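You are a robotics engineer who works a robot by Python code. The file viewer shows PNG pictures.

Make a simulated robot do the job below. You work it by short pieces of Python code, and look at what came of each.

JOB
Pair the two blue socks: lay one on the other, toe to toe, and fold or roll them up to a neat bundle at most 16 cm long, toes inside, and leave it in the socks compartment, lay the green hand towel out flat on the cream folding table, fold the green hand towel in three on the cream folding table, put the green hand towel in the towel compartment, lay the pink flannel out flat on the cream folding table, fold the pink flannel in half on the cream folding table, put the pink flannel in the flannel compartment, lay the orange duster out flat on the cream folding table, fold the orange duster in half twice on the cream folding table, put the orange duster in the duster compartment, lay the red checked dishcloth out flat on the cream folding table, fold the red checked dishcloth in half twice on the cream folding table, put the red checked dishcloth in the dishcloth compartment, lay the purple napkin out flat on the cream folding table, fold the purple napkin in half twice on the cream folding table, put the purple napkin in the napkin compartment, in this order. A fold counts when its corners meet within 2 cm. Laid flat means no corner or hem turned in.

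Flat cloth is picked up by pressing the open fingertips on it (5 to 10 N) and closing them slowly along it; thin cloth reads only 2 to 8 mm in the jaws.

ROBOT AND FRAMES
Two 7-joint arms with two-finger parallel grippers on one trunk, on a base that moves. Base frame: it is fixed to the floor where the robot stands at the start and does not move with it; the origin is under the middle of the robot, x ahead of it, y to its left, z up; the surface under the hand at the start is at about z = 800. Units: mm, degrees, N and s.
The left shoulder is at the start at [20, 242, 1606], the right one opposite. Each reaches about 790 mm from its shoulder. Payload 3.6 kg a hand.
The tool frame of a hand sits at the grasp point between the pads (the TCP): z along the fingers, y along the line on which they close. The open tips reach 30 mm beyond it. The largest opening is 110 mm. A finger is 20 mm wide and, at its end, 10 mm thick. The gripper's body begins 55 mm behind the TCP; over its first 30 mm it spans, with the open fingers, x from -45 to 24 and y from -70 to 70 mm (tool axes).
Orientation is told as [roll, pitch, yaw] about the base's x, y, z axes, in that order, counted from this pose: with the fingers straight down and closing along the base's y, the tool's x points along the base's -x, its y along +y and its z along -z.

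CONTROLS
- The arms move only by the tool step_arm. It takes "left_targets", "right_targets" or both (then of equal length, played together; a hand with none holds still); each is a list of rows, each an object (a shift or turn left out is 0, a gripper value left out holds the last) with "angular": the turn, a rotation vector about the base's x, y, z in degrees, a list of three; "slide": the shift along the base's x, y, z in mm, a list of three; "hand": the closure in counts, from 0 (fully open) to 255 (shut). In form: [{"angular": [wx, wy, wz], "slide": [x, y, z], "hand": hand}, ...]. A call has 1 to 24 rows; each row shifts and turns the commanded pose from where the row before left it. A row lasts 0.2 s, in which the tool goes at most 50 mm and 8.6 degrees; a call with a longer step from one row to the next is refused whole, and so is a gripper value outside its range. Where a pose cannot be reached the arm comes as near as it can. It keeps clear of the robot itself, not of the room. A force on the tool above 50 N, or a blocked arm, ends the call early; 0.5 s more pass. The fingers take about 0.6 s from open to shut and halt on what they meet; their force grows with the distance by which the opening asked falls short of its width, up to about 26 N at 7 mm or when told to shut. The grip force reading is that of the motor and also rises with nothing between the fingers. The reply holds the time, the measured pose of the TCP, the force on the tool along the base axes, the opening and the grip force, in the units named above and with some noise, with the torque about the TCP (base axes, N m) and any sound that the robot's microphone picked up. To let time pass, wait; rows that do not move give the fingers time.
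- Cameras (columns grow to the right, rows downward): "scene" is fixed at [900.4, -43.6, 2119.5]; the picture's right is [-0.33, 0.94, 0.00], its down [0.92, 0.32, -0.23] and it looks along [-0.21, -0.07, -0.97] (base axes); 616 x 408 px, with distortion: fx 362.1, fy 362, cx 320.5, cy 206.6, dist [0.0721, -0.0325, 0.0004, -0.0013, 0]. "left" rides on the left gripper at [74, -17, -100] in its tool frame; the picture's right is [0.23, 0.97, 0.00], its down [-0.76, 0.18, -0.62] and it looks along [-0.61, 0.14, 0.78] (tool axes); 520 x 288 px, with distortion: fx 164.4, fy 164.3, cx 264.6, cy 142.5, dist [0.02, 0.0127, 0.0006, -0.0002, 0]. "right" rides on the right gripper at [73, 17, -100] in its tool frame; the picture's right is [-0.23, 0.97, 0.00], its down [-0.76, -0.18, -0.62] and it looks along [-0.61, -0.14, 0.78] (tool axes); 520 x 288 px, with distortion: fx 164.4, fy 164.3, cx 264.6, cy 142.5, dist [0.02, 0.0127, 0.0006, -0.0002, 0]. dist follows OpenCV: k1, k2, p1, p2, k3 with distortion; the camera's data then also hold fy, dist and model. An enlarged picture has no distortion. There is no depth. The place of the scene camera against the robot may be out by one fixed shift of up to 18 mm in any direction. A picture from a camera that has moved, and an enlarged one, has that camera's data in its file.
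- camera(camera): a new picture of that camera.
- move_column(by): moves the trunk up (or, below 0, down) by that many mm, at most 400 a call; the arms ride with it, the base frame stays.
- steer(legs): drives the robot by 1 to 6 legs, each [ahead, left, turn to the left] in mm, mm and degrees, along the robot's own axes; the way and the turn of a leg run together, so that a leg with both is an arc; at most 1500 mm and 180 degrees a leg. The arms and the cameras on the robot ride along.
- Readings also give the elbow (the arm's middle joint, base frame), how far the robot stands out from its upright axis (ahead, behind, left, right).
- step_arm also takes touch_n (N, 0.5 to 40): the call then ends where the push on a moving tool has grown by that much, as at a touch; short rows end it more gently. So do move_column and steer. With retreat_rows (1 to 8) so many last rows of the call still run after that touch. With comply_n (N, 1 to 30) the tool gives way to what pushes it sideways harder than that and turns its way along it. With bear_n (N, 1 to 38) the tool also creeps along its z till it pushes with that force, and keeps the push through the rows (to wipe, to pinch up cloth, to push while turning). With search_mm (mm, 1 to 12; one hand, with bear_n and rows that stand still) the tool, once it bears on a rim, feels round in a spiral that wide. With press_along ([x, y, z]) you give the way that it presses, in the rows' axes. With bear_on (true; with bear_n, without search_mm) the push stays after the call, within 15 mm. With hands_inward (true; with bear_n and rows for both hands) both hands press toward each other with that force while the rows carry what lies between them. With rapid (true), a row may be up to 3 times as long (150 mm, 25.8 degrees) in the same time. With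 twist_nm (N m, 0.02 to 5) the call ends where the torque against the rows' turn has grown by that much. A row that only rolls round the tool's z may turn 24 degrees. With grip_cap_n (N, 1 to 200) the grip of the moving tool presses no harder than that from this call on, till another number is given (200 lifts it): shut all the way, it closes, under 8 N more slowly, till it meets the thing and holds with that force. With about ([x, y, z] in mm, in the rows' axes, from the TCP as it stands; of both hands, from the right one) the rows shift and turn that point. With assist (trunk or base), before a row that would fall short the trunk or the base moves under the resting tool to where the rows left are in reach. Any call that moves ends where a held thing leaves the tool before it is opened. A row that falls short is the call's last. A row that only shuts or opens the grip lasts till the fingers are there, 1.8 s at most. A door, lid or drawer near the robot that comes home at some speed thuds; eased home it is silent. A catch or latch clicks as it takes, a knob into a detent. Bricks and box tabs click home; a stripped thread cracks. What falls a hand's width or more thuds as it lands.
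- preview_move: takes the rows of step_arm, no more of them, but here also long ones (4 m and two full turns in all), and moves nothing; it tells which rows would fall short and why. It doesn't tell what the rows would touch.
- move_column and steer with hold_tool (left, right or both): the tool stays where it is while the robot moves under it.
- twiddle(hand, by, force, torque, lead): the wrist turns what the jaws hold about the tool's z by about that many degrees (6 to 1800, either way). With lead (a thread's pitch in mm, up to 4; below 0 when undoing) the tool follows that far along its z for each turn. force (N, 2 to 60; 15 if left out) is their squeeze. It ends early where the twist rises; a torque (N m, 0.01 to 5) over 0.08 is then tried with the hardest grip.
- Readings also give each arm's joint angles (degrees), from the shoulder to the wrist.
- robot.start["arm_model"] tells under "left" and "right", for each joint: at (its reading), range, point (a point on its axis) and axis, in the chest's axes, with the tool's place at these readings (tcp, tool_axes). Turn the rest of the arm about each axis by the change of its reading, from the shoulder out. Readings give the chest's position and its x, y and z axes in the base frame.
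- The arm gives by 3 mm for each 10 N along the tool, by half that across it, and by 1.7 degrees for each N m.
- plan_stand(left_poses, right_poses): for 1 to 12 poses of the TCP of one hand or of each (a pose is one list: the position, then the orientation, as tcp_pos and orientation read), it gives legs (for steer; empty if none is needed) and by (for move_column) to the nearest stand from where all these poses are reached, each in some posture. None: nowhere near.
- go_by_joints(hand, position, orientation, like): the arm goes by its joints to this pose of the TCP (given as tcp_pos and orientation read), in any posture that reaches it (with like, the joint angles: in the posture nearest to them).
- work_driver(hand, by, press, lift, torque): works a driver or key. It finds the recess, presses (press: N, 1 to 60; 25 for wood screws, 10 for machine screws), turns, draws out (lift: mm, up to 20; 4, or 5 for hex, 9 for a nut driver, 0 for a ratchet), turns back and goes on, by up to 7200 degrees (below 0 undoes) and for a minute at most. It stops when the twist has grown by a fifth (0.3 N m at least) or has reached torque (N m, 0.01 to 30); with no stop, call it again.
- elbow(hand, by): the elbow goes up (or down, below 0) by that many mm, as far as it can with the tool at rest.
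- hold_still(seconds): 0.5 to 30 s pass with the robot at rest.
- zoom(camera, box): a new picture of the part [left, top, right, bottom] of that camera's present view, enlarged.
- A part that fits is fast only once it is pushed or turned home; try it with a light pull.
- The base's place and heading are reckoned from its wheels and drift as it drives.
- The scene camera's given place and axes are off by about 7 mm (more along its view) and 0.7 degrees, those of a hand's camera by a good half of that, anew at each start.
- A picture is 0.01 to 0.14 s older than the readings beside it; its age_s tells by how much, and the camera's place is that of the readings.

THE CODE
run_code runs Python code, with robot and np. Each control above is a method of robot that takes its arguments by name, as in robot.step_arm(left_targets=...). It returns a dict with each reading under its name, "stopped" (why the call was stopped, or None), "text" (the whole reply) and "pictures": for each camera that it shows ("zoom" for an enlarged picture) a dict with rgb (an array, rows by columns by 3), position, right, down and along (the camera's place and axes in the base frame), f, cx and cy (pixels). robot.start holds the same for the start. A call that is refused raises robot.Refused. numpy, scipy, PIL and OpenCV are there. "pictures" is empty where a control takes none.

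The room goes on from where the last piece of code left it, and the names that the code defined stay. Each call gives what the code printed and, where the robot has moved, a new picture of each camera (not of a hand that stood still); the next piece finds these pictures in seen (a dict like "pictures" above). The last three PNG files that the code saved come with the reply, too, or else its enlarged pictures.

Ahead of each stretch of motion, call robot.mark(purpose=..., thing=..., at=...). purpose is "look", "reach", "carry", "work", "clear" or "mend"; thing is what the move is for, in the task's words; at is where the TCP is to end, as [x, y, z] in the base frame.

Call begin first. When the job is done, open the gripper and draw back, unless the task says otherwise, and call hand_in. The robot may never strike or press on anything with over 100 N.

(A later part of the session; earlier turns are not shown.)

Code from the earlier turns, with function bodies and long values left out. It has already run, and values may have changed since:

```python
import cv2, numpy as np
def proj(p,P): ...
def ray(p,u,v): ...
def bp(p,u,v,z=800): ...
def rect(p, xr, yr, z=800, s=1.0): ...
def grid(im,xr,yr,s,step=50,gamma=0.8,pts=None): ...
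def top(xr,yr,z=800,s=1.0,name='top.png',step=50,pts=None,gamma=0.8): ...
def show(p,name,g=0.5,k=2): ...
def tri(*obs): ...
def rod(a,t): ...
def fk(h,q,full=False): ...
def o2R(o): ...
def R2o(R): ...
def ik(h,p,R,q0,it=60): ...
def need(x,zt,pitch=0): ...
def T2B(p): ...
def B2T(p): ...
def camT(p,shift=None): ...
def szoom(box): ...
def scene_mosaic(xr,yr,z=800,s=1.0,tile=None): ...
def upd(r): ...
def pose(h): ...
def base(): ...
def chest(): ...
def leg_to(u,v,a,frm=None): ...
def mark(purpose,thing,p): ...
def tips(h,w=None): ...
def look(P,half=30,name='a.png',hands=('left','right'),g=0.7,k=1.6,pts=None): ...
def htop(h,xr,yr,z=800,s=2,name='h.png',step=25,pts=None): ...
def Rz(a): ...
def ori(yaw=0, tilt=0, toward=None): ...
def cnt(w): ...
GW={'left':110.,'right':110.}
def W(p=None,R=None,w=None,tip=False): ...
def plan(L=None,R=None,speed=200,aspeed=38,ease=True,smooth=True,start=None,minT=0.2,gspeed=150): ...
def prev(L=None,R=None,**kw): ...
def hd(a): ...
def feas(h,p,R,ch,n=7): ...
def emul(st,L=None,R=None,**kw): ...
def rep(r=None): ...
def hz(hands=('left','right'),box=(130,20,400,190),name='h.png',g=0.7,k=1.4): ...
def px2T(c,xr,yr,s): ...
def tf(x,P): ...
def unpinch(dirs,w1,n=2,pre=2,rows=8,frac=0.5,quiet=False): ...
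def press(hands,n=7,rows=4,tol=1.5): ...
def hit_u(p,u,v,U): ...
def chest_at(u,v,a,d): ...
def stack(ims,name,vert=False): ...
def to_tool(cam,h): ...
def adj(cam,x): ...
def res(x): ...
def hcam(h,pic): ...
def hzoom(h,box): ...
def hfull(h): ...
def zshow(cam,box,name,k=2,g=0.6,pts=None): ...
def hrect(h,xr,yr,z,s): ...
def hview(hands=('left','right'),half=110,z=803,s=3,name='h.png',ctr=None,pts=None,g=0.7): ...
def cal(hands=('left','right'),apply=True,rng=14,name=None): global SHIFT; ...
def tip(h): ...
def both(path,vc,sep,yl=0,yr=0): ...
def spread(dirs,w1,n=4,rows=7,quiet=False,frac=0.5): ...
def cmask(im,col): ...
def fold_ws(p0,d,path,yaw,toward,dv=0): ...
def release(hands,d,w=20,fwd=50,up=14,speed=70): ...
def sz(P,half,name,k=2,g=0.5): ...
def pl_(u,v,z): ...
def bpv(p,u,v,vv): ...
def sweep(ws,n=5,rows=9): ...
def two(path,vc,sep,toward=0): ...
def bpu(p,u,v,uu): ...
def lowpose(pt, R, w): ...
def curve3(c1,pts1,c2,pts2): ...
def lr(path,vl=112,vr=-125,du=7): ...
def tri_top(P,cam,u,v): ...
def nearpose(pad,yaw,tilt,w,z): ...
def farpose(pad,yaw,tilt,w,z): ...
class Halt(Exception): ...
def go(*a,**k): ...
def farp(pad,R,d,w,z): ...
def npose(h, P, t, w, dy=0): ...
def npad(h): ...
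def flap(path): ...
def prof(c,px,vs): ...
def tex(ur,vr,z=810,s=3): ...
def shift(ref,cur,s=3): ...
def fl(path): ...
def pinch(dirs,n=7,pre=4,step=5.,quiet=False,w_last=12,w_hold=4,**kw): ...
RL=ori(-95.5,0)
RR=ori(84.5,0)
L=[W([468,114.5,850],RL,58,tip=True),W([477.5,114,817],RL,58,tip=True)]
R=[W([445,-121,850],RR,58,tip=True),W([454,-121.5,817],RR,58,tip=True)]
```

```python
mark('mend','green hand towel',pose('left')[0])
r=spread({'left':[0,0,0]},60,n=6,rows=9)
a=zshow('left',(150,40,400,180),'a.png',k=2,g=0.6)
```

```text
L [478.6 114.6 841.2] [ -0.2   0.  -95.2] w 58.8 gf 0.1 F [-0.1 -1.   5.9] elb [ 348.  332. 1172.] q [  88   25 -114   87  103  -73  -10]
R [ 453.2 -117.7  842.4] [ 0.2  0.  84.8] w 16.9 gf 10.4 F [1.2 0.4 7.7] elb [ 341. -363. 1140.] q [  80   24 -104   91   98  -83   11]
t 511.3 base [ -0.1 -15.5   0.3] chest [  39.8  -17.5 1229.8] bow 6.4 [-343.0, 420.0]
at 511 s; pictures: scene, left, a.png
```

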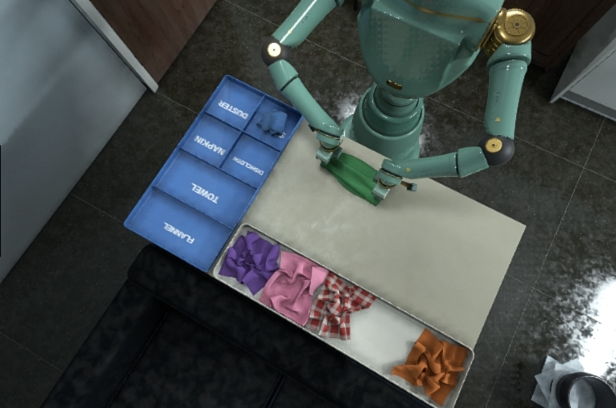

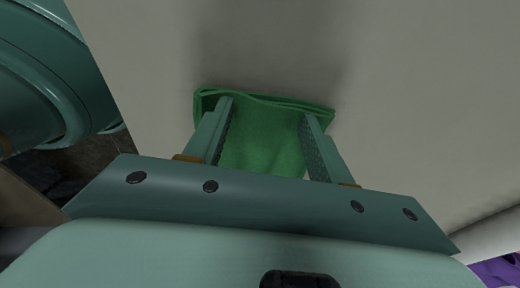

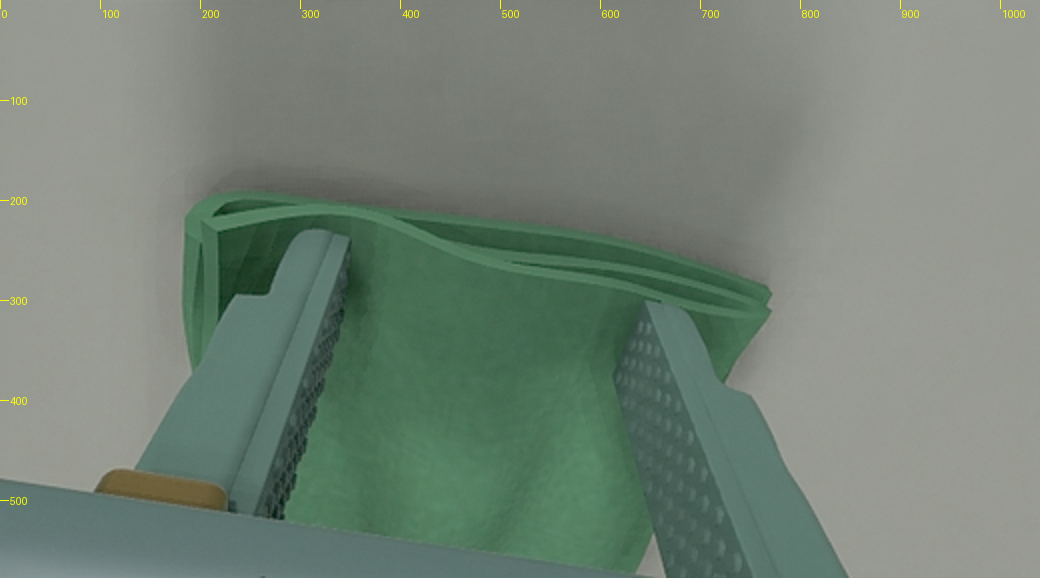

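```python
pl,Rl=pose('left');pr,Rr=pose('right')
mark('mend','green hand towel',pl+[-1,-13,0])
r=go([W(pl+[0,0,14],Rl),W(pl+[-1,-13,14],Rl),W(pl+[-1,-13,4],Rl)],[W(pr+[0,0,10],Rr),W(pr+[0,1,22],Rr),W(pr+[0,2,26],Rr)],speed=50,quiet=True)
r=pinch({'left':None},n=10,pre=5,step=6.,w_last=14,grip_cap_n=14)
a=zshow('left',(150,40,400,180),'a.png',k=2,g=0.6)
b=zshow('right',(120,40,370,180),'b.png',k=2,g=0.6)
im=top((360,590),(-180,180),z=808,s=3.2,name='top.png',step=20)
```

```text
L [478.7 101.2 839.5] [  0.    0.3 -95.4] w 16.3 gf 12.6 F [0.9 0.6 9.2] elb [ 352.  319. 1166.] q [  87   23 -114   86  103  -73   -8]
R [ 453.6 -117.   866.2] [ 0.3  0.1 84.7] w 15.7 gf 10.1 F [-0.3  0.1 -0.6] elb [ 344. -368. 1154.] q [  83   25 -104   94  101  -86   12]
t 517.7 base [ -0.1 -15.5   0.3] chest [  39.4  -16.9 1229.2] bow 6.4 [-343.0, 420.0]
at 518 s; pictures: scene, right, left, a.png, b.png, top.png
```

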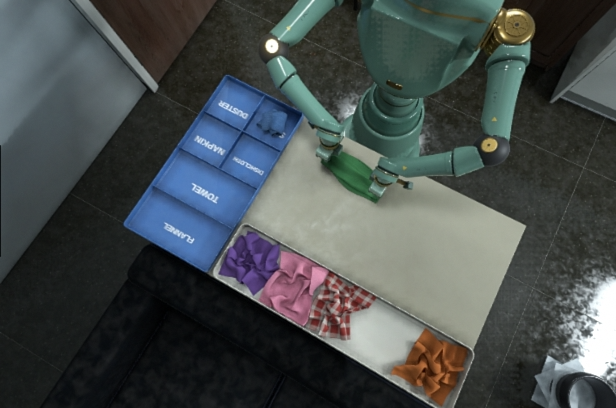

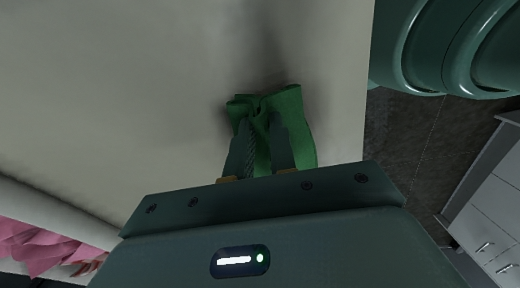

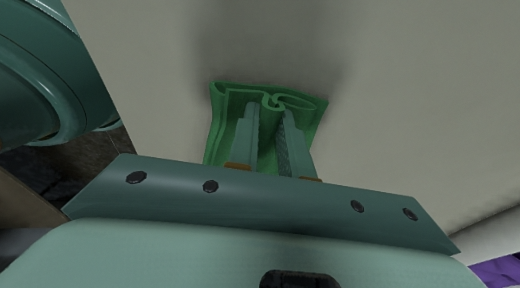

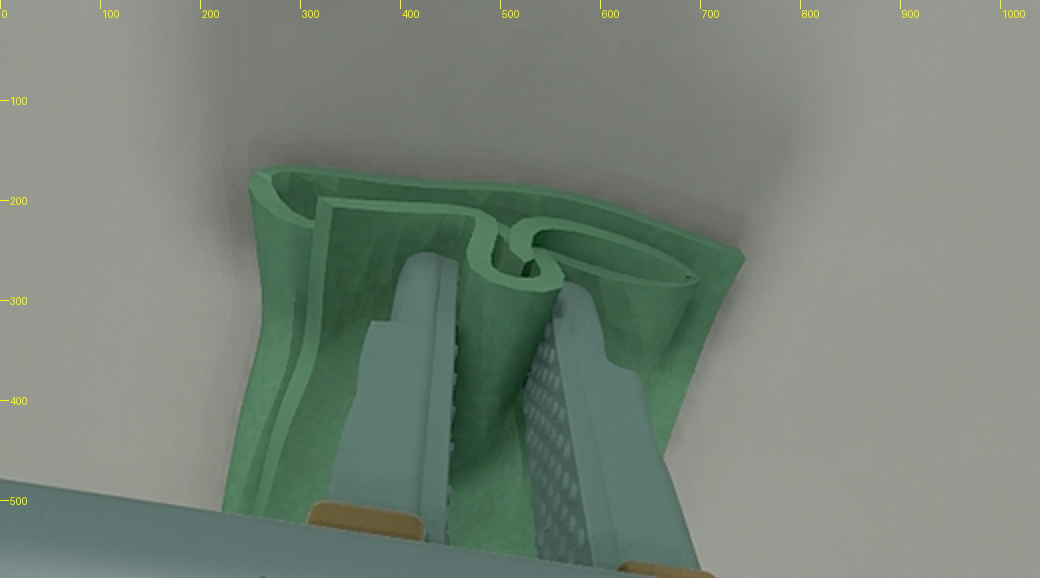

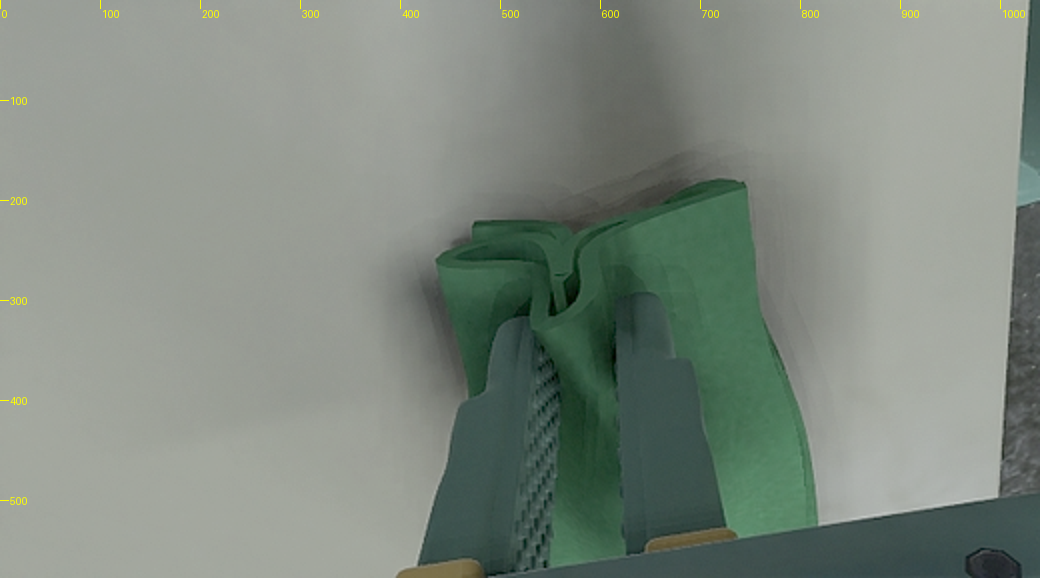

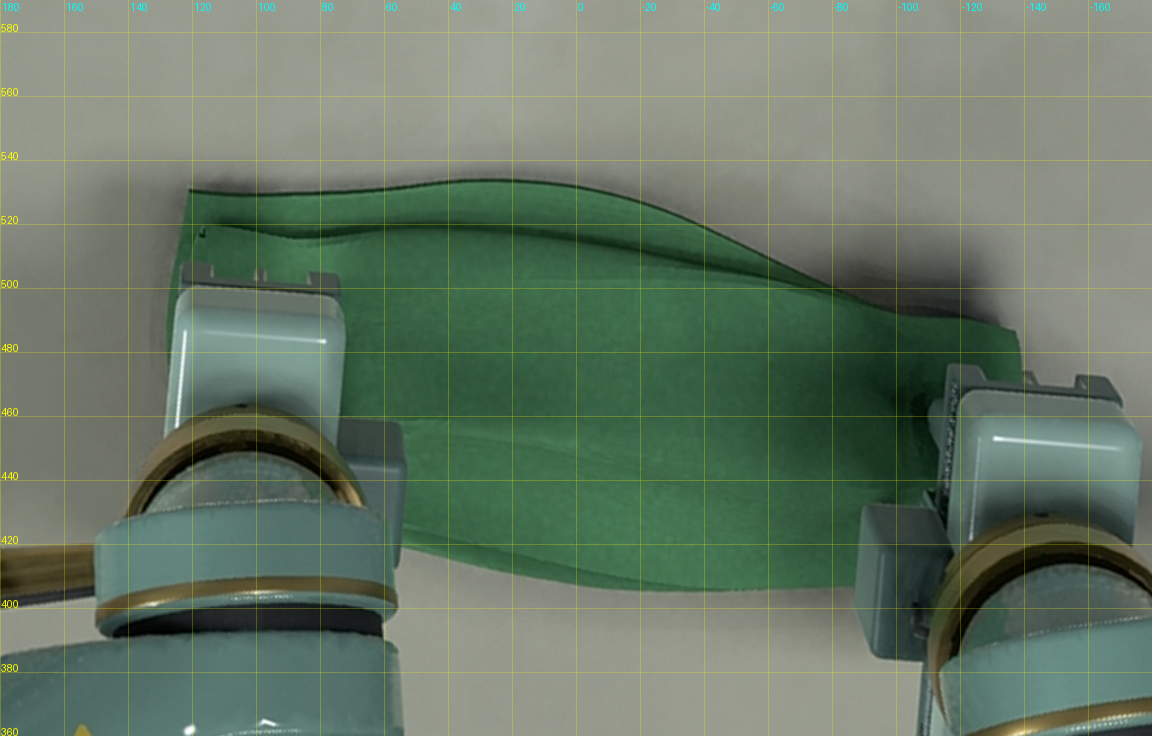

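```python
mark('mend','green hand towel',pose('left')[0])
r=spread({'left':[0,0,0]},60,n=7,rows=9,quiet=True)
pr,Rr=pose('right')
mark('mend','green hand towel',pr+[0,0,36])
r=go(None,[W(pr+[0,0,36],Rr)],speed=25,opts={'touch_n':2.5})
a=zshow('left',(150,40,400,180),'a.png',k=2,g=0.6)
im=top((360,590),(-180,180),z=808,s=3.2,name='top.png',step=20)
```

```text
STOPPED: stopped in row 9 (right hand): the force on the tool changed by as much as was asked; the commanded pose now lies on the row's line, as far along as the tool got
L [478.9 101.6 841.5] [  0.1  -0.2 -95.4] w 59.2 gf 0.0 F [-1.1 -0.1  4.3] elb [ 352.  319. 1167.] q [  87   23 -114   86  103  -73   -8]
R [ 451.9 -116.1  900.6] [ 0.3  0.1 84.6] w 15.6 gf 10.0 F [ 0.6  1.5 -0.8] elb [ 348. -372. 1174.] q [  87   26 -103   97  106  -89   15]
t 522.3 base [ -0.1 -15.5   0.2] chest [  39.8  -16.8 1229.2] bow 6.4 [-343.0, 420.0]
at 522 s; pictures: scene, right, left, a.png, top.png
```

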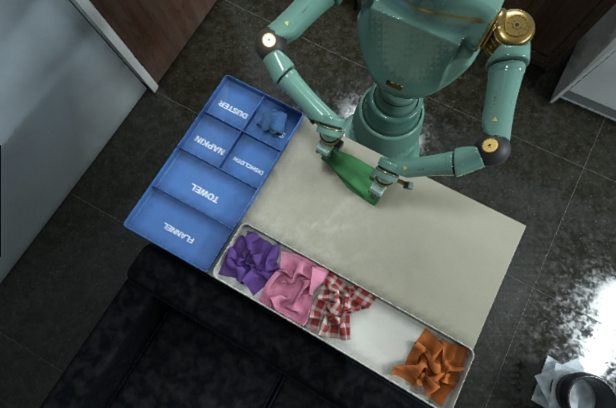

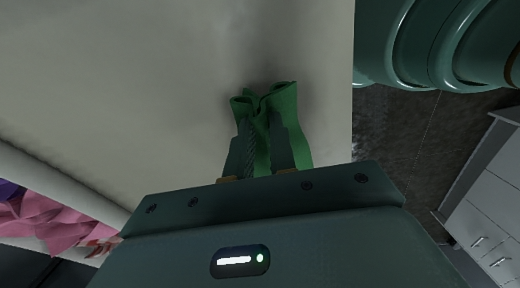

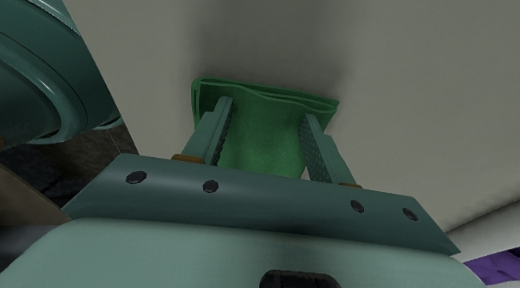

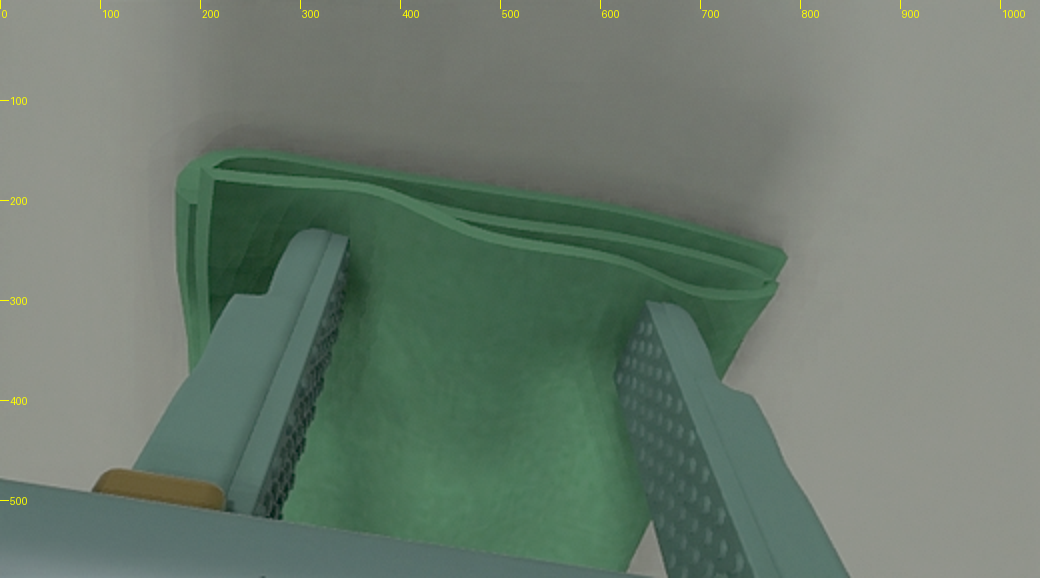

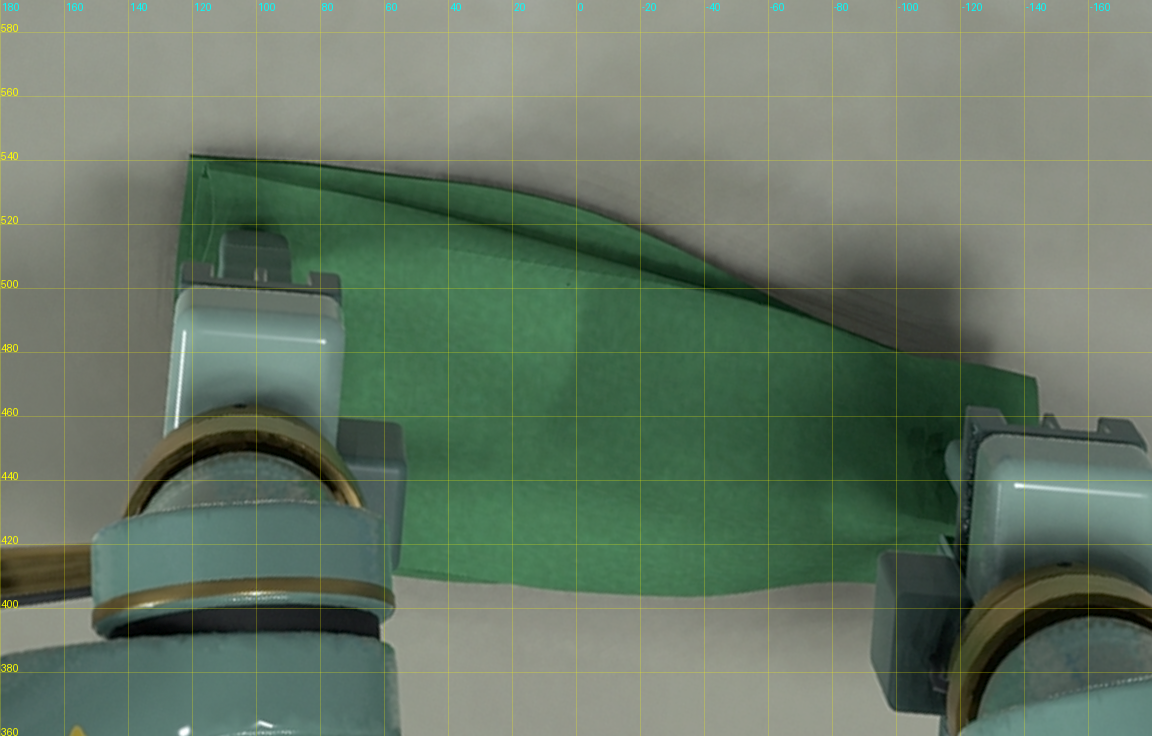

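```python
mark('reach','green hand towel',pose('left')[0])
Z0={'slide':[0,0,0]}
rows=[Z0]*4
for w in(56,52.5,49,45.5,42): rows+=[{'hand':cnt(w),'slide':[0,0,0]},Z0]
r=upd(robot.step_arm(left_targets=rows,bear_n=14,grip_cap_n=200));GW['left']=42;rep(r)
a=zshow('left',(150,40,400,180),'a.png',k=2,g=0.6)
```

```text
STOPPED: stopped in row 12 (left hand): the held thing left the tool; the commanded pose is now the measured one
L [480.1  99.4 840.5] [  0.5  -0.5 -95.3] w 48.2 gf 0.0 F [-0.6 -0.5  5.6] elb [ 350.  322. 1167.] q [  87   23 -114   86  102  -73   -8]
R [ 451.8 -116.2  900.8] [ 0.3  0.1 84.7] w 15.6 gf 9.9 F [-0.7 -0.  -0.1] elb [ 348. -372. 1174.] q [  87   26 -103   97  106  -89   15]
t 525.8 base [ -0.1 -15.5   0.3] chest [  39.6  -17.  1229.1] bow 6.4 [-343.0, 420.0]
at 526 s; pictures: scene, left, a.png
```

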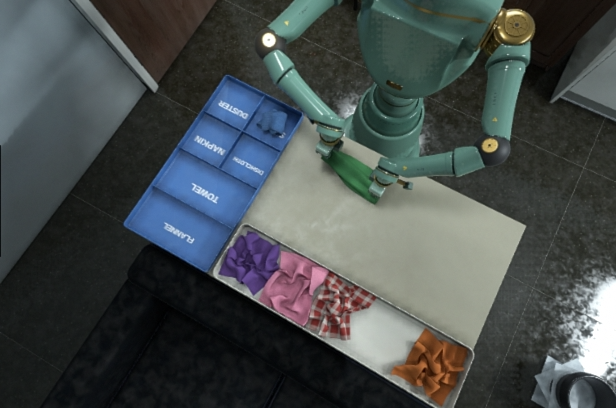

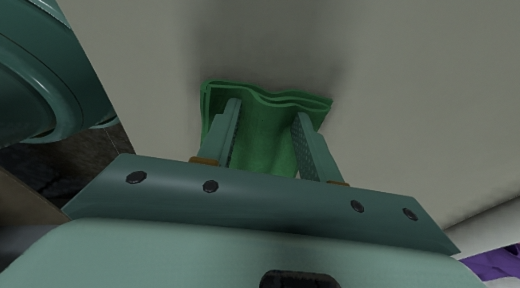

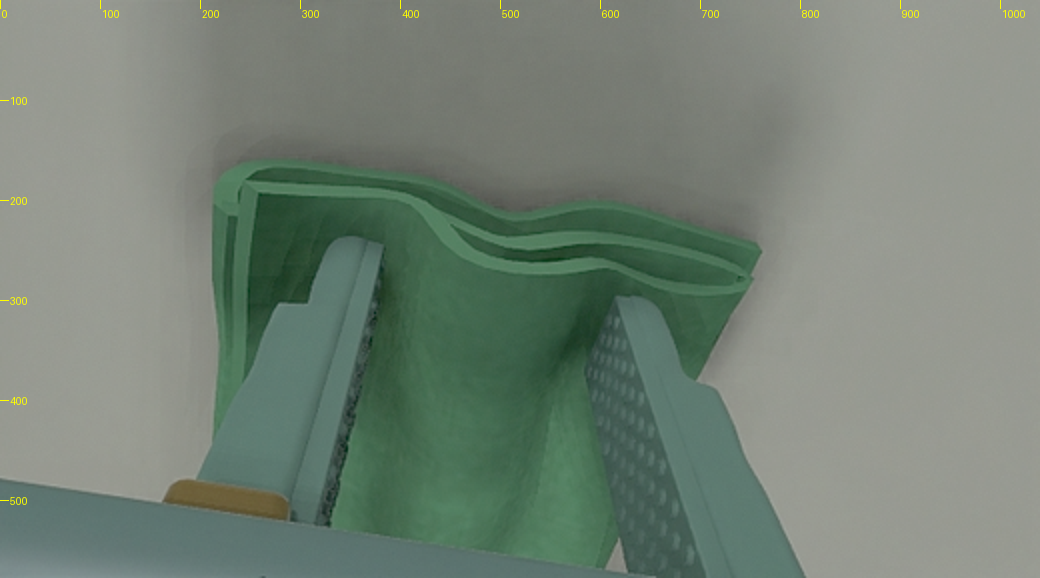

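```python
GW['left']=48
r=pinch({'left':None},n=8,pre=2,step=4.,w_last=14,grip_cap_n=12)
a=zshow('left',(150,40,400,180),'a.png',k=2,g=0.6)
```

```text
L [480.1  97.7 840.9] [  0.3  -0.2 -95.1] w 16.7 gf 11.9 F [-0.7 -0.9  7.7] elb [ 352.  322. 1167.] q [  87   23 -113   86  102  -73   -8]
R [ 451.8 -116.1  900.6] [ 0.3  0.1 84.7] w 15.6 gf 10.0 F [ 0.4  1.1 -0.7] elb [ 348. -372. 1174.] q [  87   26 -103   97  106  -89   15]
t 530.8 base [ -0.1 -15.5   0.3] chest [  39.5  -16.9 1229.2] bow 6.4 [-343.0, 420.0]
at 531 s; pictures: scene, left, a.png
```

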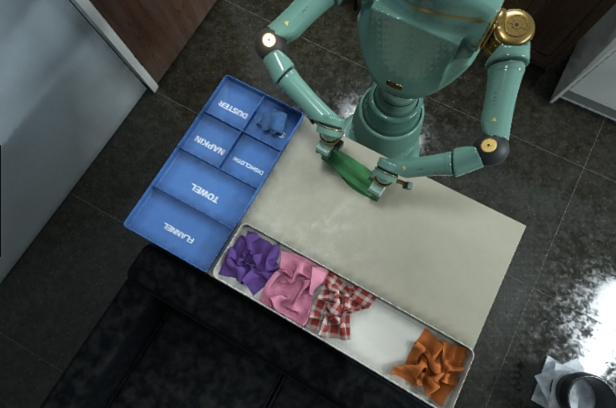

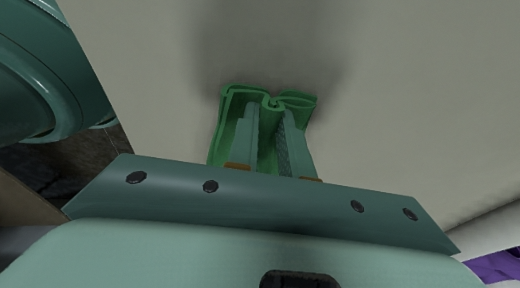

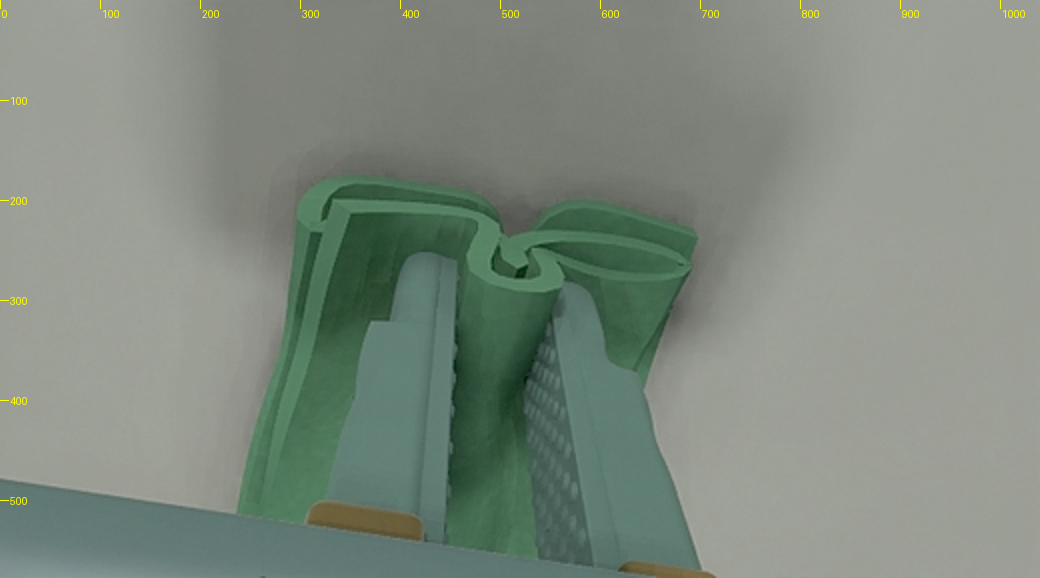

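```python
RL=ori(-90,0);RR=ori(90,0)
mark('carry','green hand towel',[470,100,925])
pl,Rl=pose('left');pr,Rr=pose('right')
r=go([W(pl+[0,3,30],Rl),W([470,101,925],RL)],[W(pr+[2,-1,4],Rr),W([470,-118,925],RR)],speed=70)
a=zshow('left',(150,40,400,180),'a.png',k=2,g=0.6)
b=zshow('right',(120,40,370,180),'b.png',k=2,g=0.6)
z=sz([470,-8,880],50,'c.png',k=1.6,g=0.6)
```

```text
L [469.1 103.5 919.2] [  0.   -0.2 -90. ] w 15.6 gf 10.1 F [-1.  -1.2 -0.6] elb [ 347.  345. 1219.] q [  97   28 -112   97  111  -80    2]
R [ 471.8 -118.1  924.2] [ 0.1  0.2 89.9] w 14.6 gf 11.1 F [-1.   0.5  0.2] elb [ 354. -369. 1186.] q [  89   26 -101   95  110  -92    8]
t 532.8 base [ -0.1 -15.5   0.2] chest [  40.1  -16.9 1229.2] bow 6.4 [-343.0, 420.0]
at 533 s; pictures: scene, right, left, a.png, b.png, c.png
```

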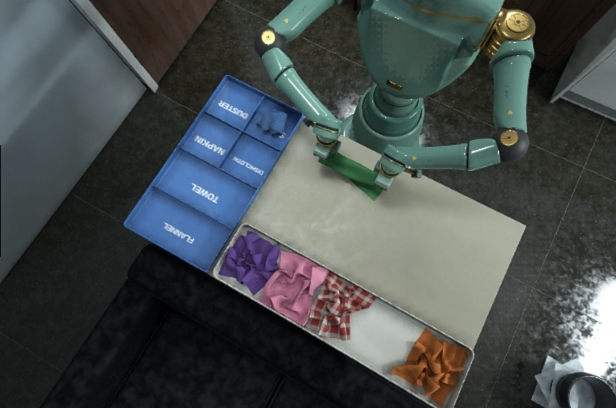

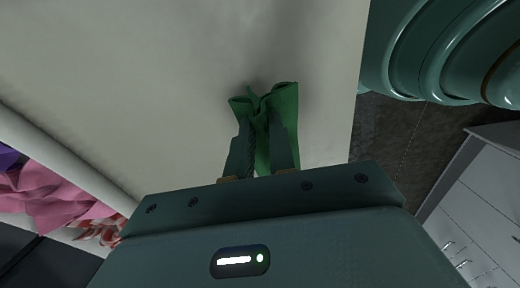

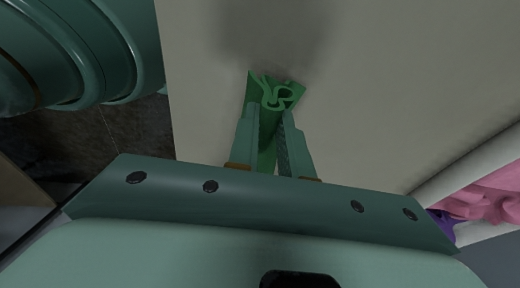

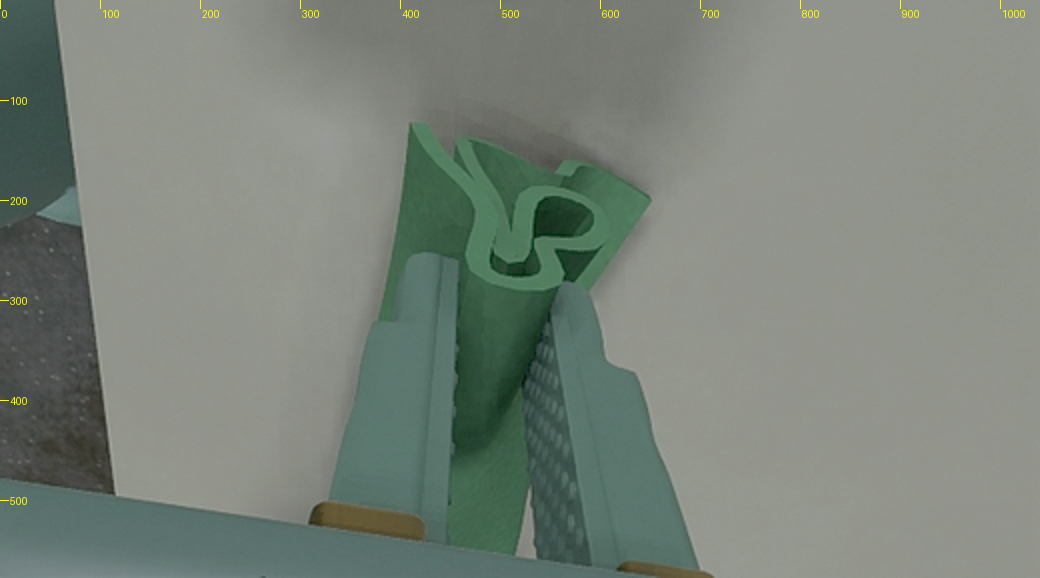

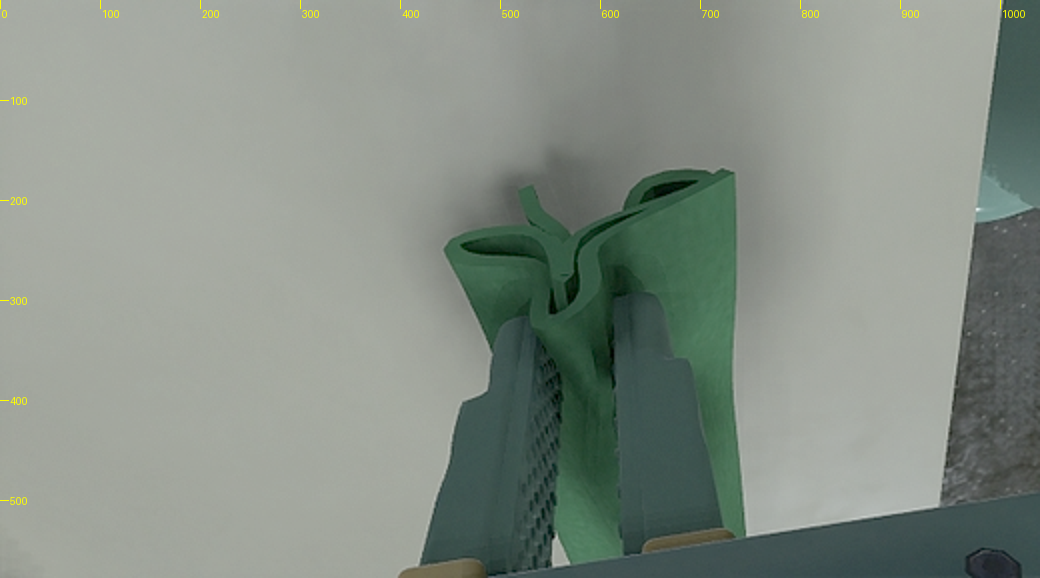

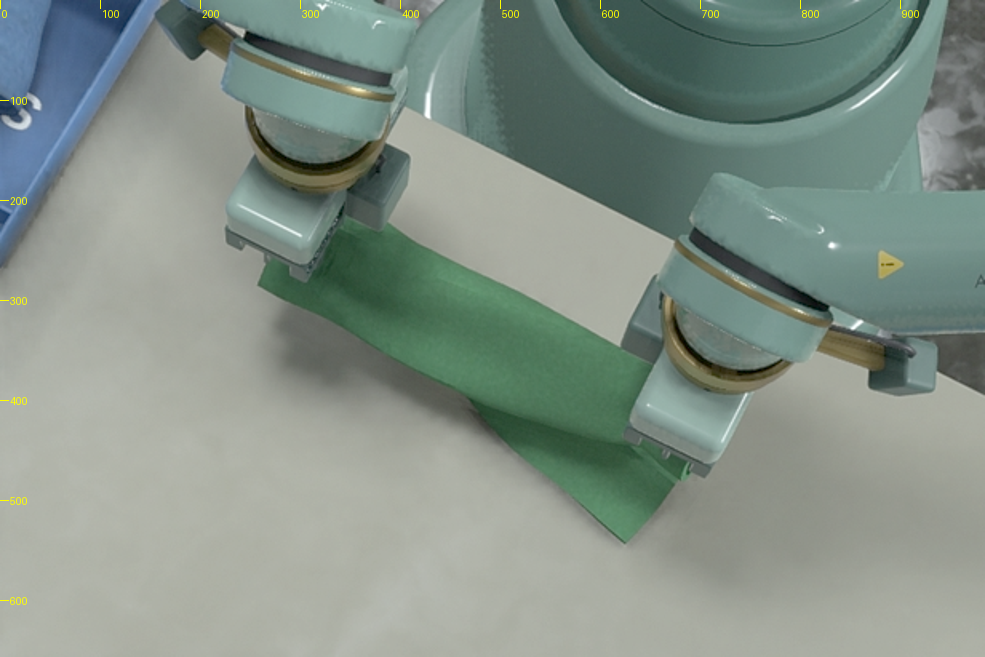

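```python
print('B L',bp(a,651,199,803),bp(a,585,163,803),bp(a,550,175,803),bp(a,462,140,803),bp(a,462,140,830))
print('scene B L',bp(z,626,543,804),'B edge',bp(z,480,412,804))
a=zshow('left',(235,60,325,115),'a.png',k=2,g=0.5)
im=top((380,590),(-180,180),z=804,s=3.2,name='top.png',step=20,gamma=0.6)
```

```text
B L [522.5 109.  803. ] [498.6 114.9 803. ] [489.2 109.  803. ] [460.4 113.  803. ] [459.2 120.8 830. ]
scene B L [523.  110.6 804. ] B edge [493.2   2.  804. ]
at 533 s; pictures: a.png, top.png
```

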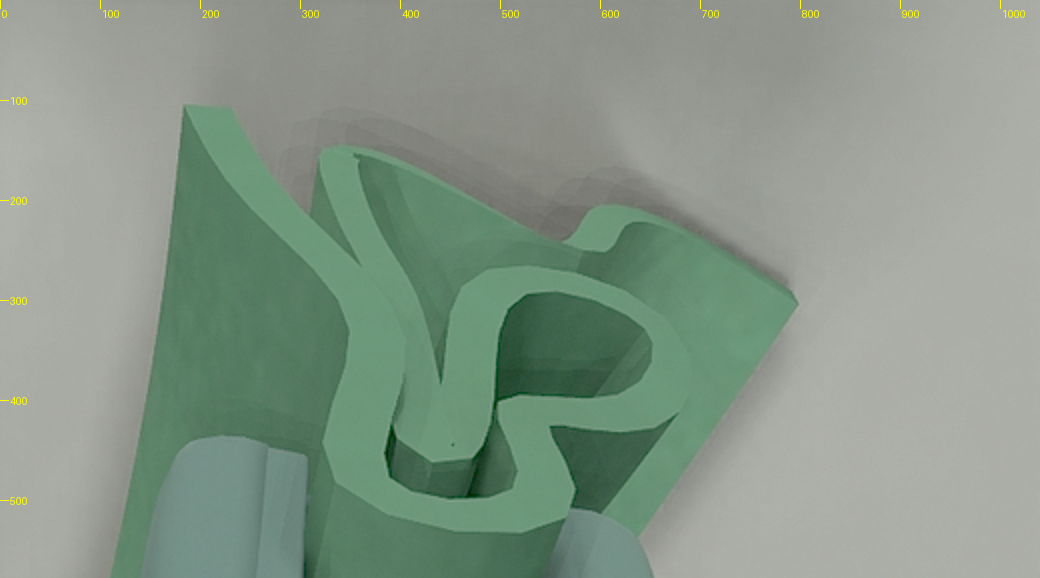

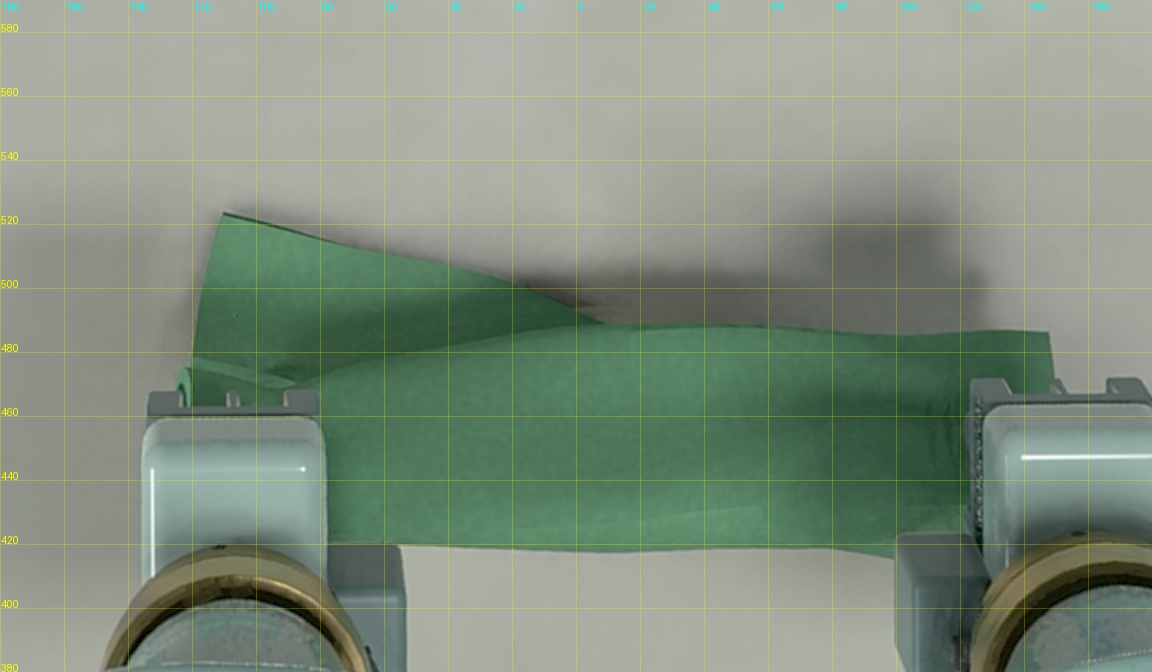

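```python
RL=ori(-95,0);RR=ori(85,0)
mark('mend','green hand towel',[481,92,843])
r=go([W([476,97,885],RL),W([481,92,848],RL)],[W([462,-121,910],RR),W([457,-121,896],RR)],speed=60)
a=zshow('left',(150,40,400,180),'a.png',k=2,g=0.6)
```

```text
L [482.9  92.  850.3] [  0.    0.3 -95.2] w 15.7 gf 10.5 F [ 1.  -1.7  1.9] elb [ 356.  316. 1169.] q [  87   22 -112   86  104  -76   -7]
R [ 457.6 -120.4  895.7] [-0.  -0.2 85.4] w 14.6 gf 11.2 F [-0.9 -0.2 -0.5] elb [ 345. -377. 1171.] q [  86   27 -103   97  104  -88   13]
t 535.1 base [ -0.1 -15.5   0.2] chest [  40.1  -17.  1229.2] bow 6.4 [-343.0, 420.0]
at 535 s; pictures: scene, right, left, a.png
```

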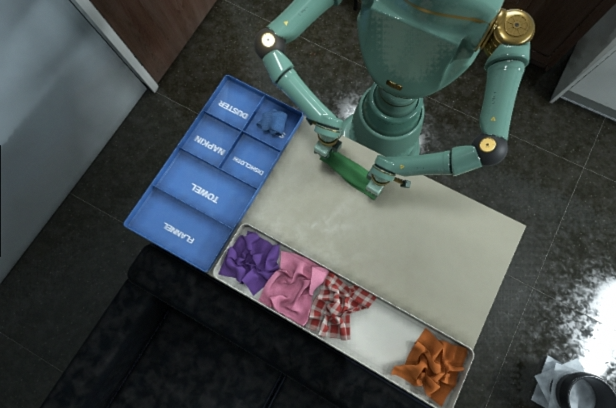

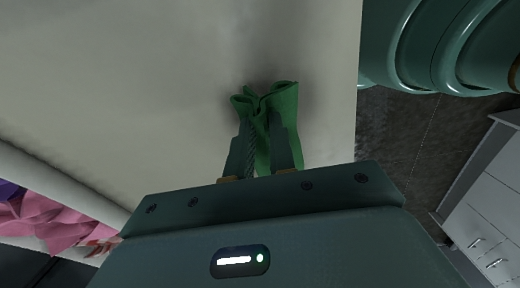

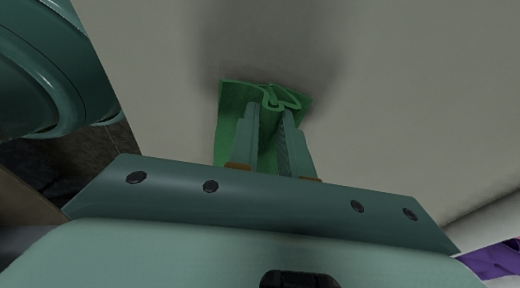

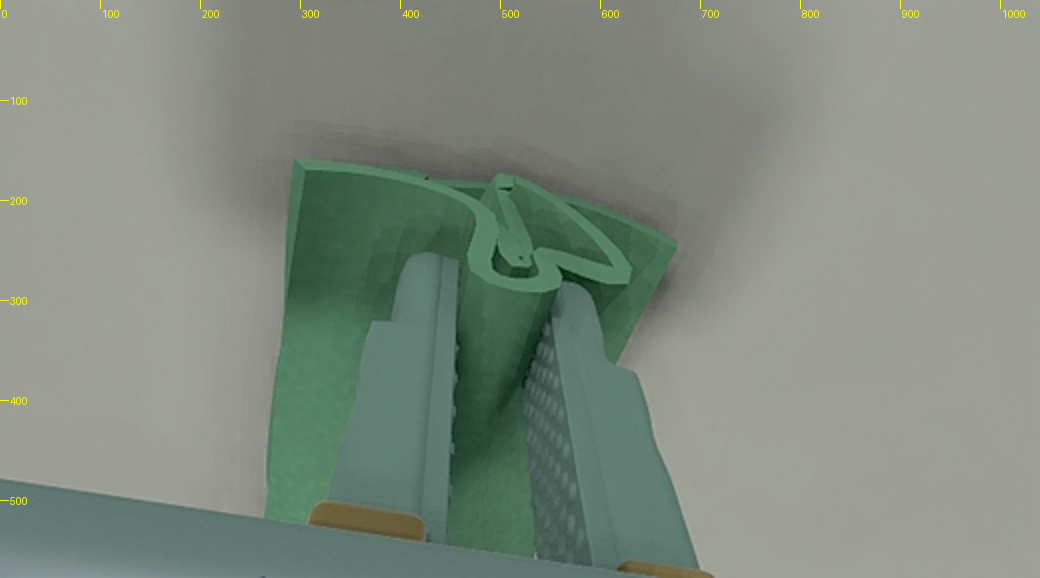

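```python
a=zshow('left',(225,65,315,120),'a.png',k=2,g=0.5)
im=top((380,590),(-180,180),z=806,s=3.2,name='top.png',step=20,gamma=0.6)
```

```text
at 535 s; pictures: a.png, top.png
```

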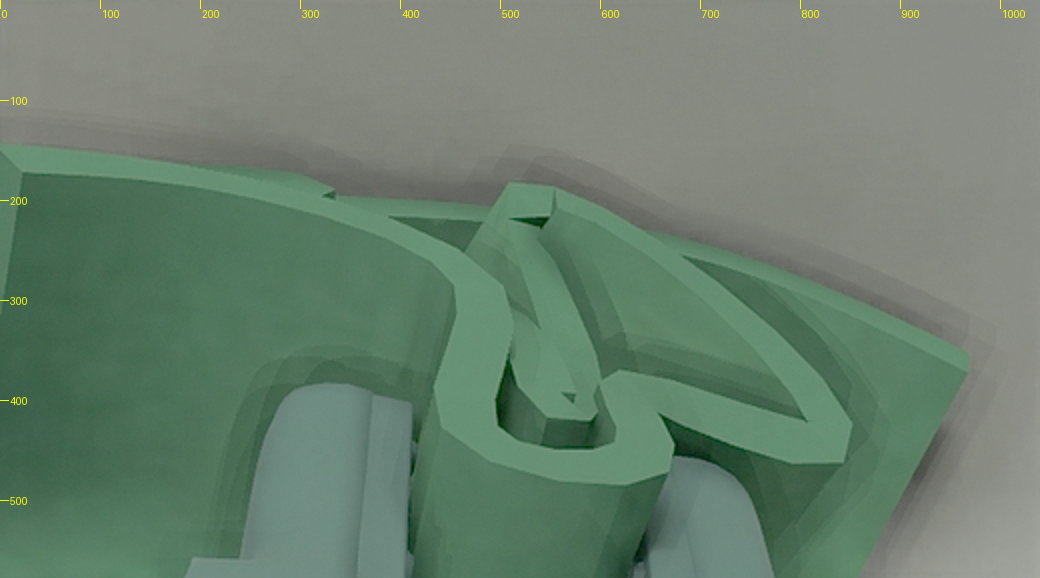

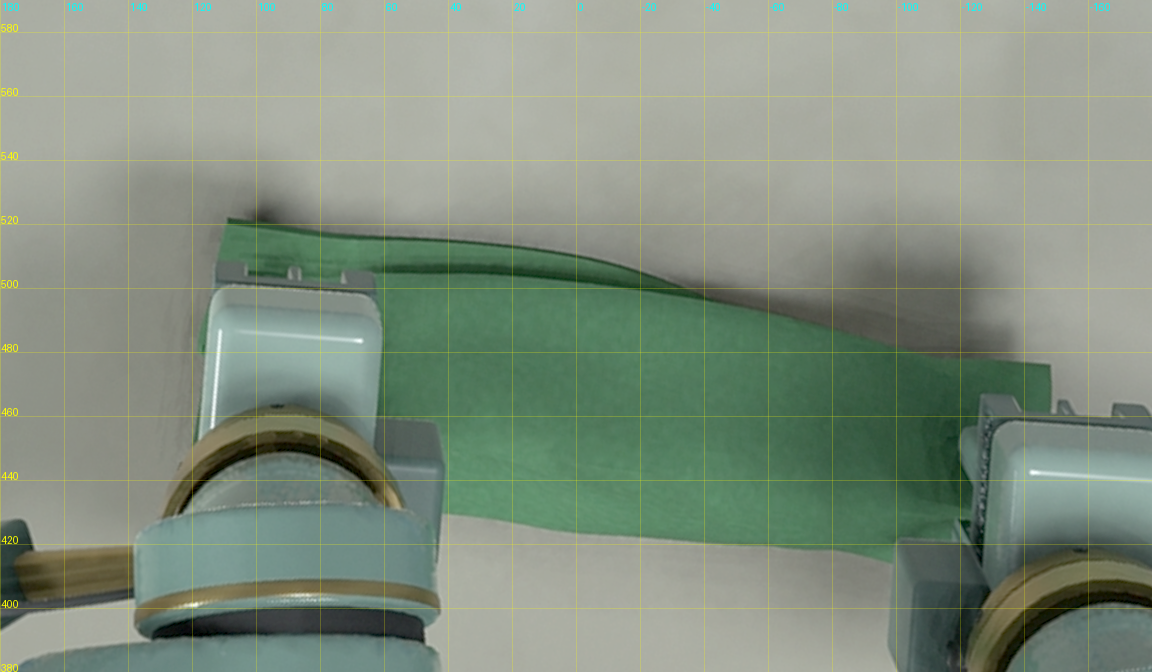

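```python
def pairR(pl,ur,zr,d=218):
    return [ur,pl[1]-np.sqrt(d*d-(pl[0]-ur)**2-(pl[2]-zr)**2),zr]
PL=[[484,94,880],[482,95,940],[445,97,908],[414,99,874]]
PR=[pairR(p,u,z) for p,(u,z) in zip(PL,[(460,875),(460,895),(435,885),(415,872)])]
print(np.round(PR))
mark('mend','green hand towel',np.array(PL[-1])+[0,0,30])
r=go([W(p,RL,tip=True) for p in PL],[W(p,RR,tip=True) for p in PR],speed=80)
a=zshow('left',(170,40,400,170),'a.png',k=2,g=0.5)
im=top((360,590),(-180,180),z=804,s=3.2,name='top.png',step=20,gamma=0.6)
```

```text
[[ 460. -123.  875.]
 [ 460. -117.  895.]
 [ 435. -120.  885.]
 [ 415. -119.  872.]]
L [413.2  97.5 903.4] [ -0.2  -0.1 -95.1] w 15.6 gf 10.0 F [-0.7 -0.5 -0.7] elb [ 345.  356. 1214.] q [  96   29 -115  108  103  -78    8]
R [ 413.1 -120.7  901.9] [ 0.1 -0.1 84.9] w 14.6 gf 11.2 F [ 0.7  0.3 -0.2] elb [ 341. -387. 1176.] q [  87   29 -104  107  102  -88   22]
t 538.5 base [ -0.1 -15.5   0.2] chest [  40.9  -18.5 1231. ] bow 6.4 [-343.0, 420.0]
at 539 s; pictures: scene, right, left, a.png, top.png
```

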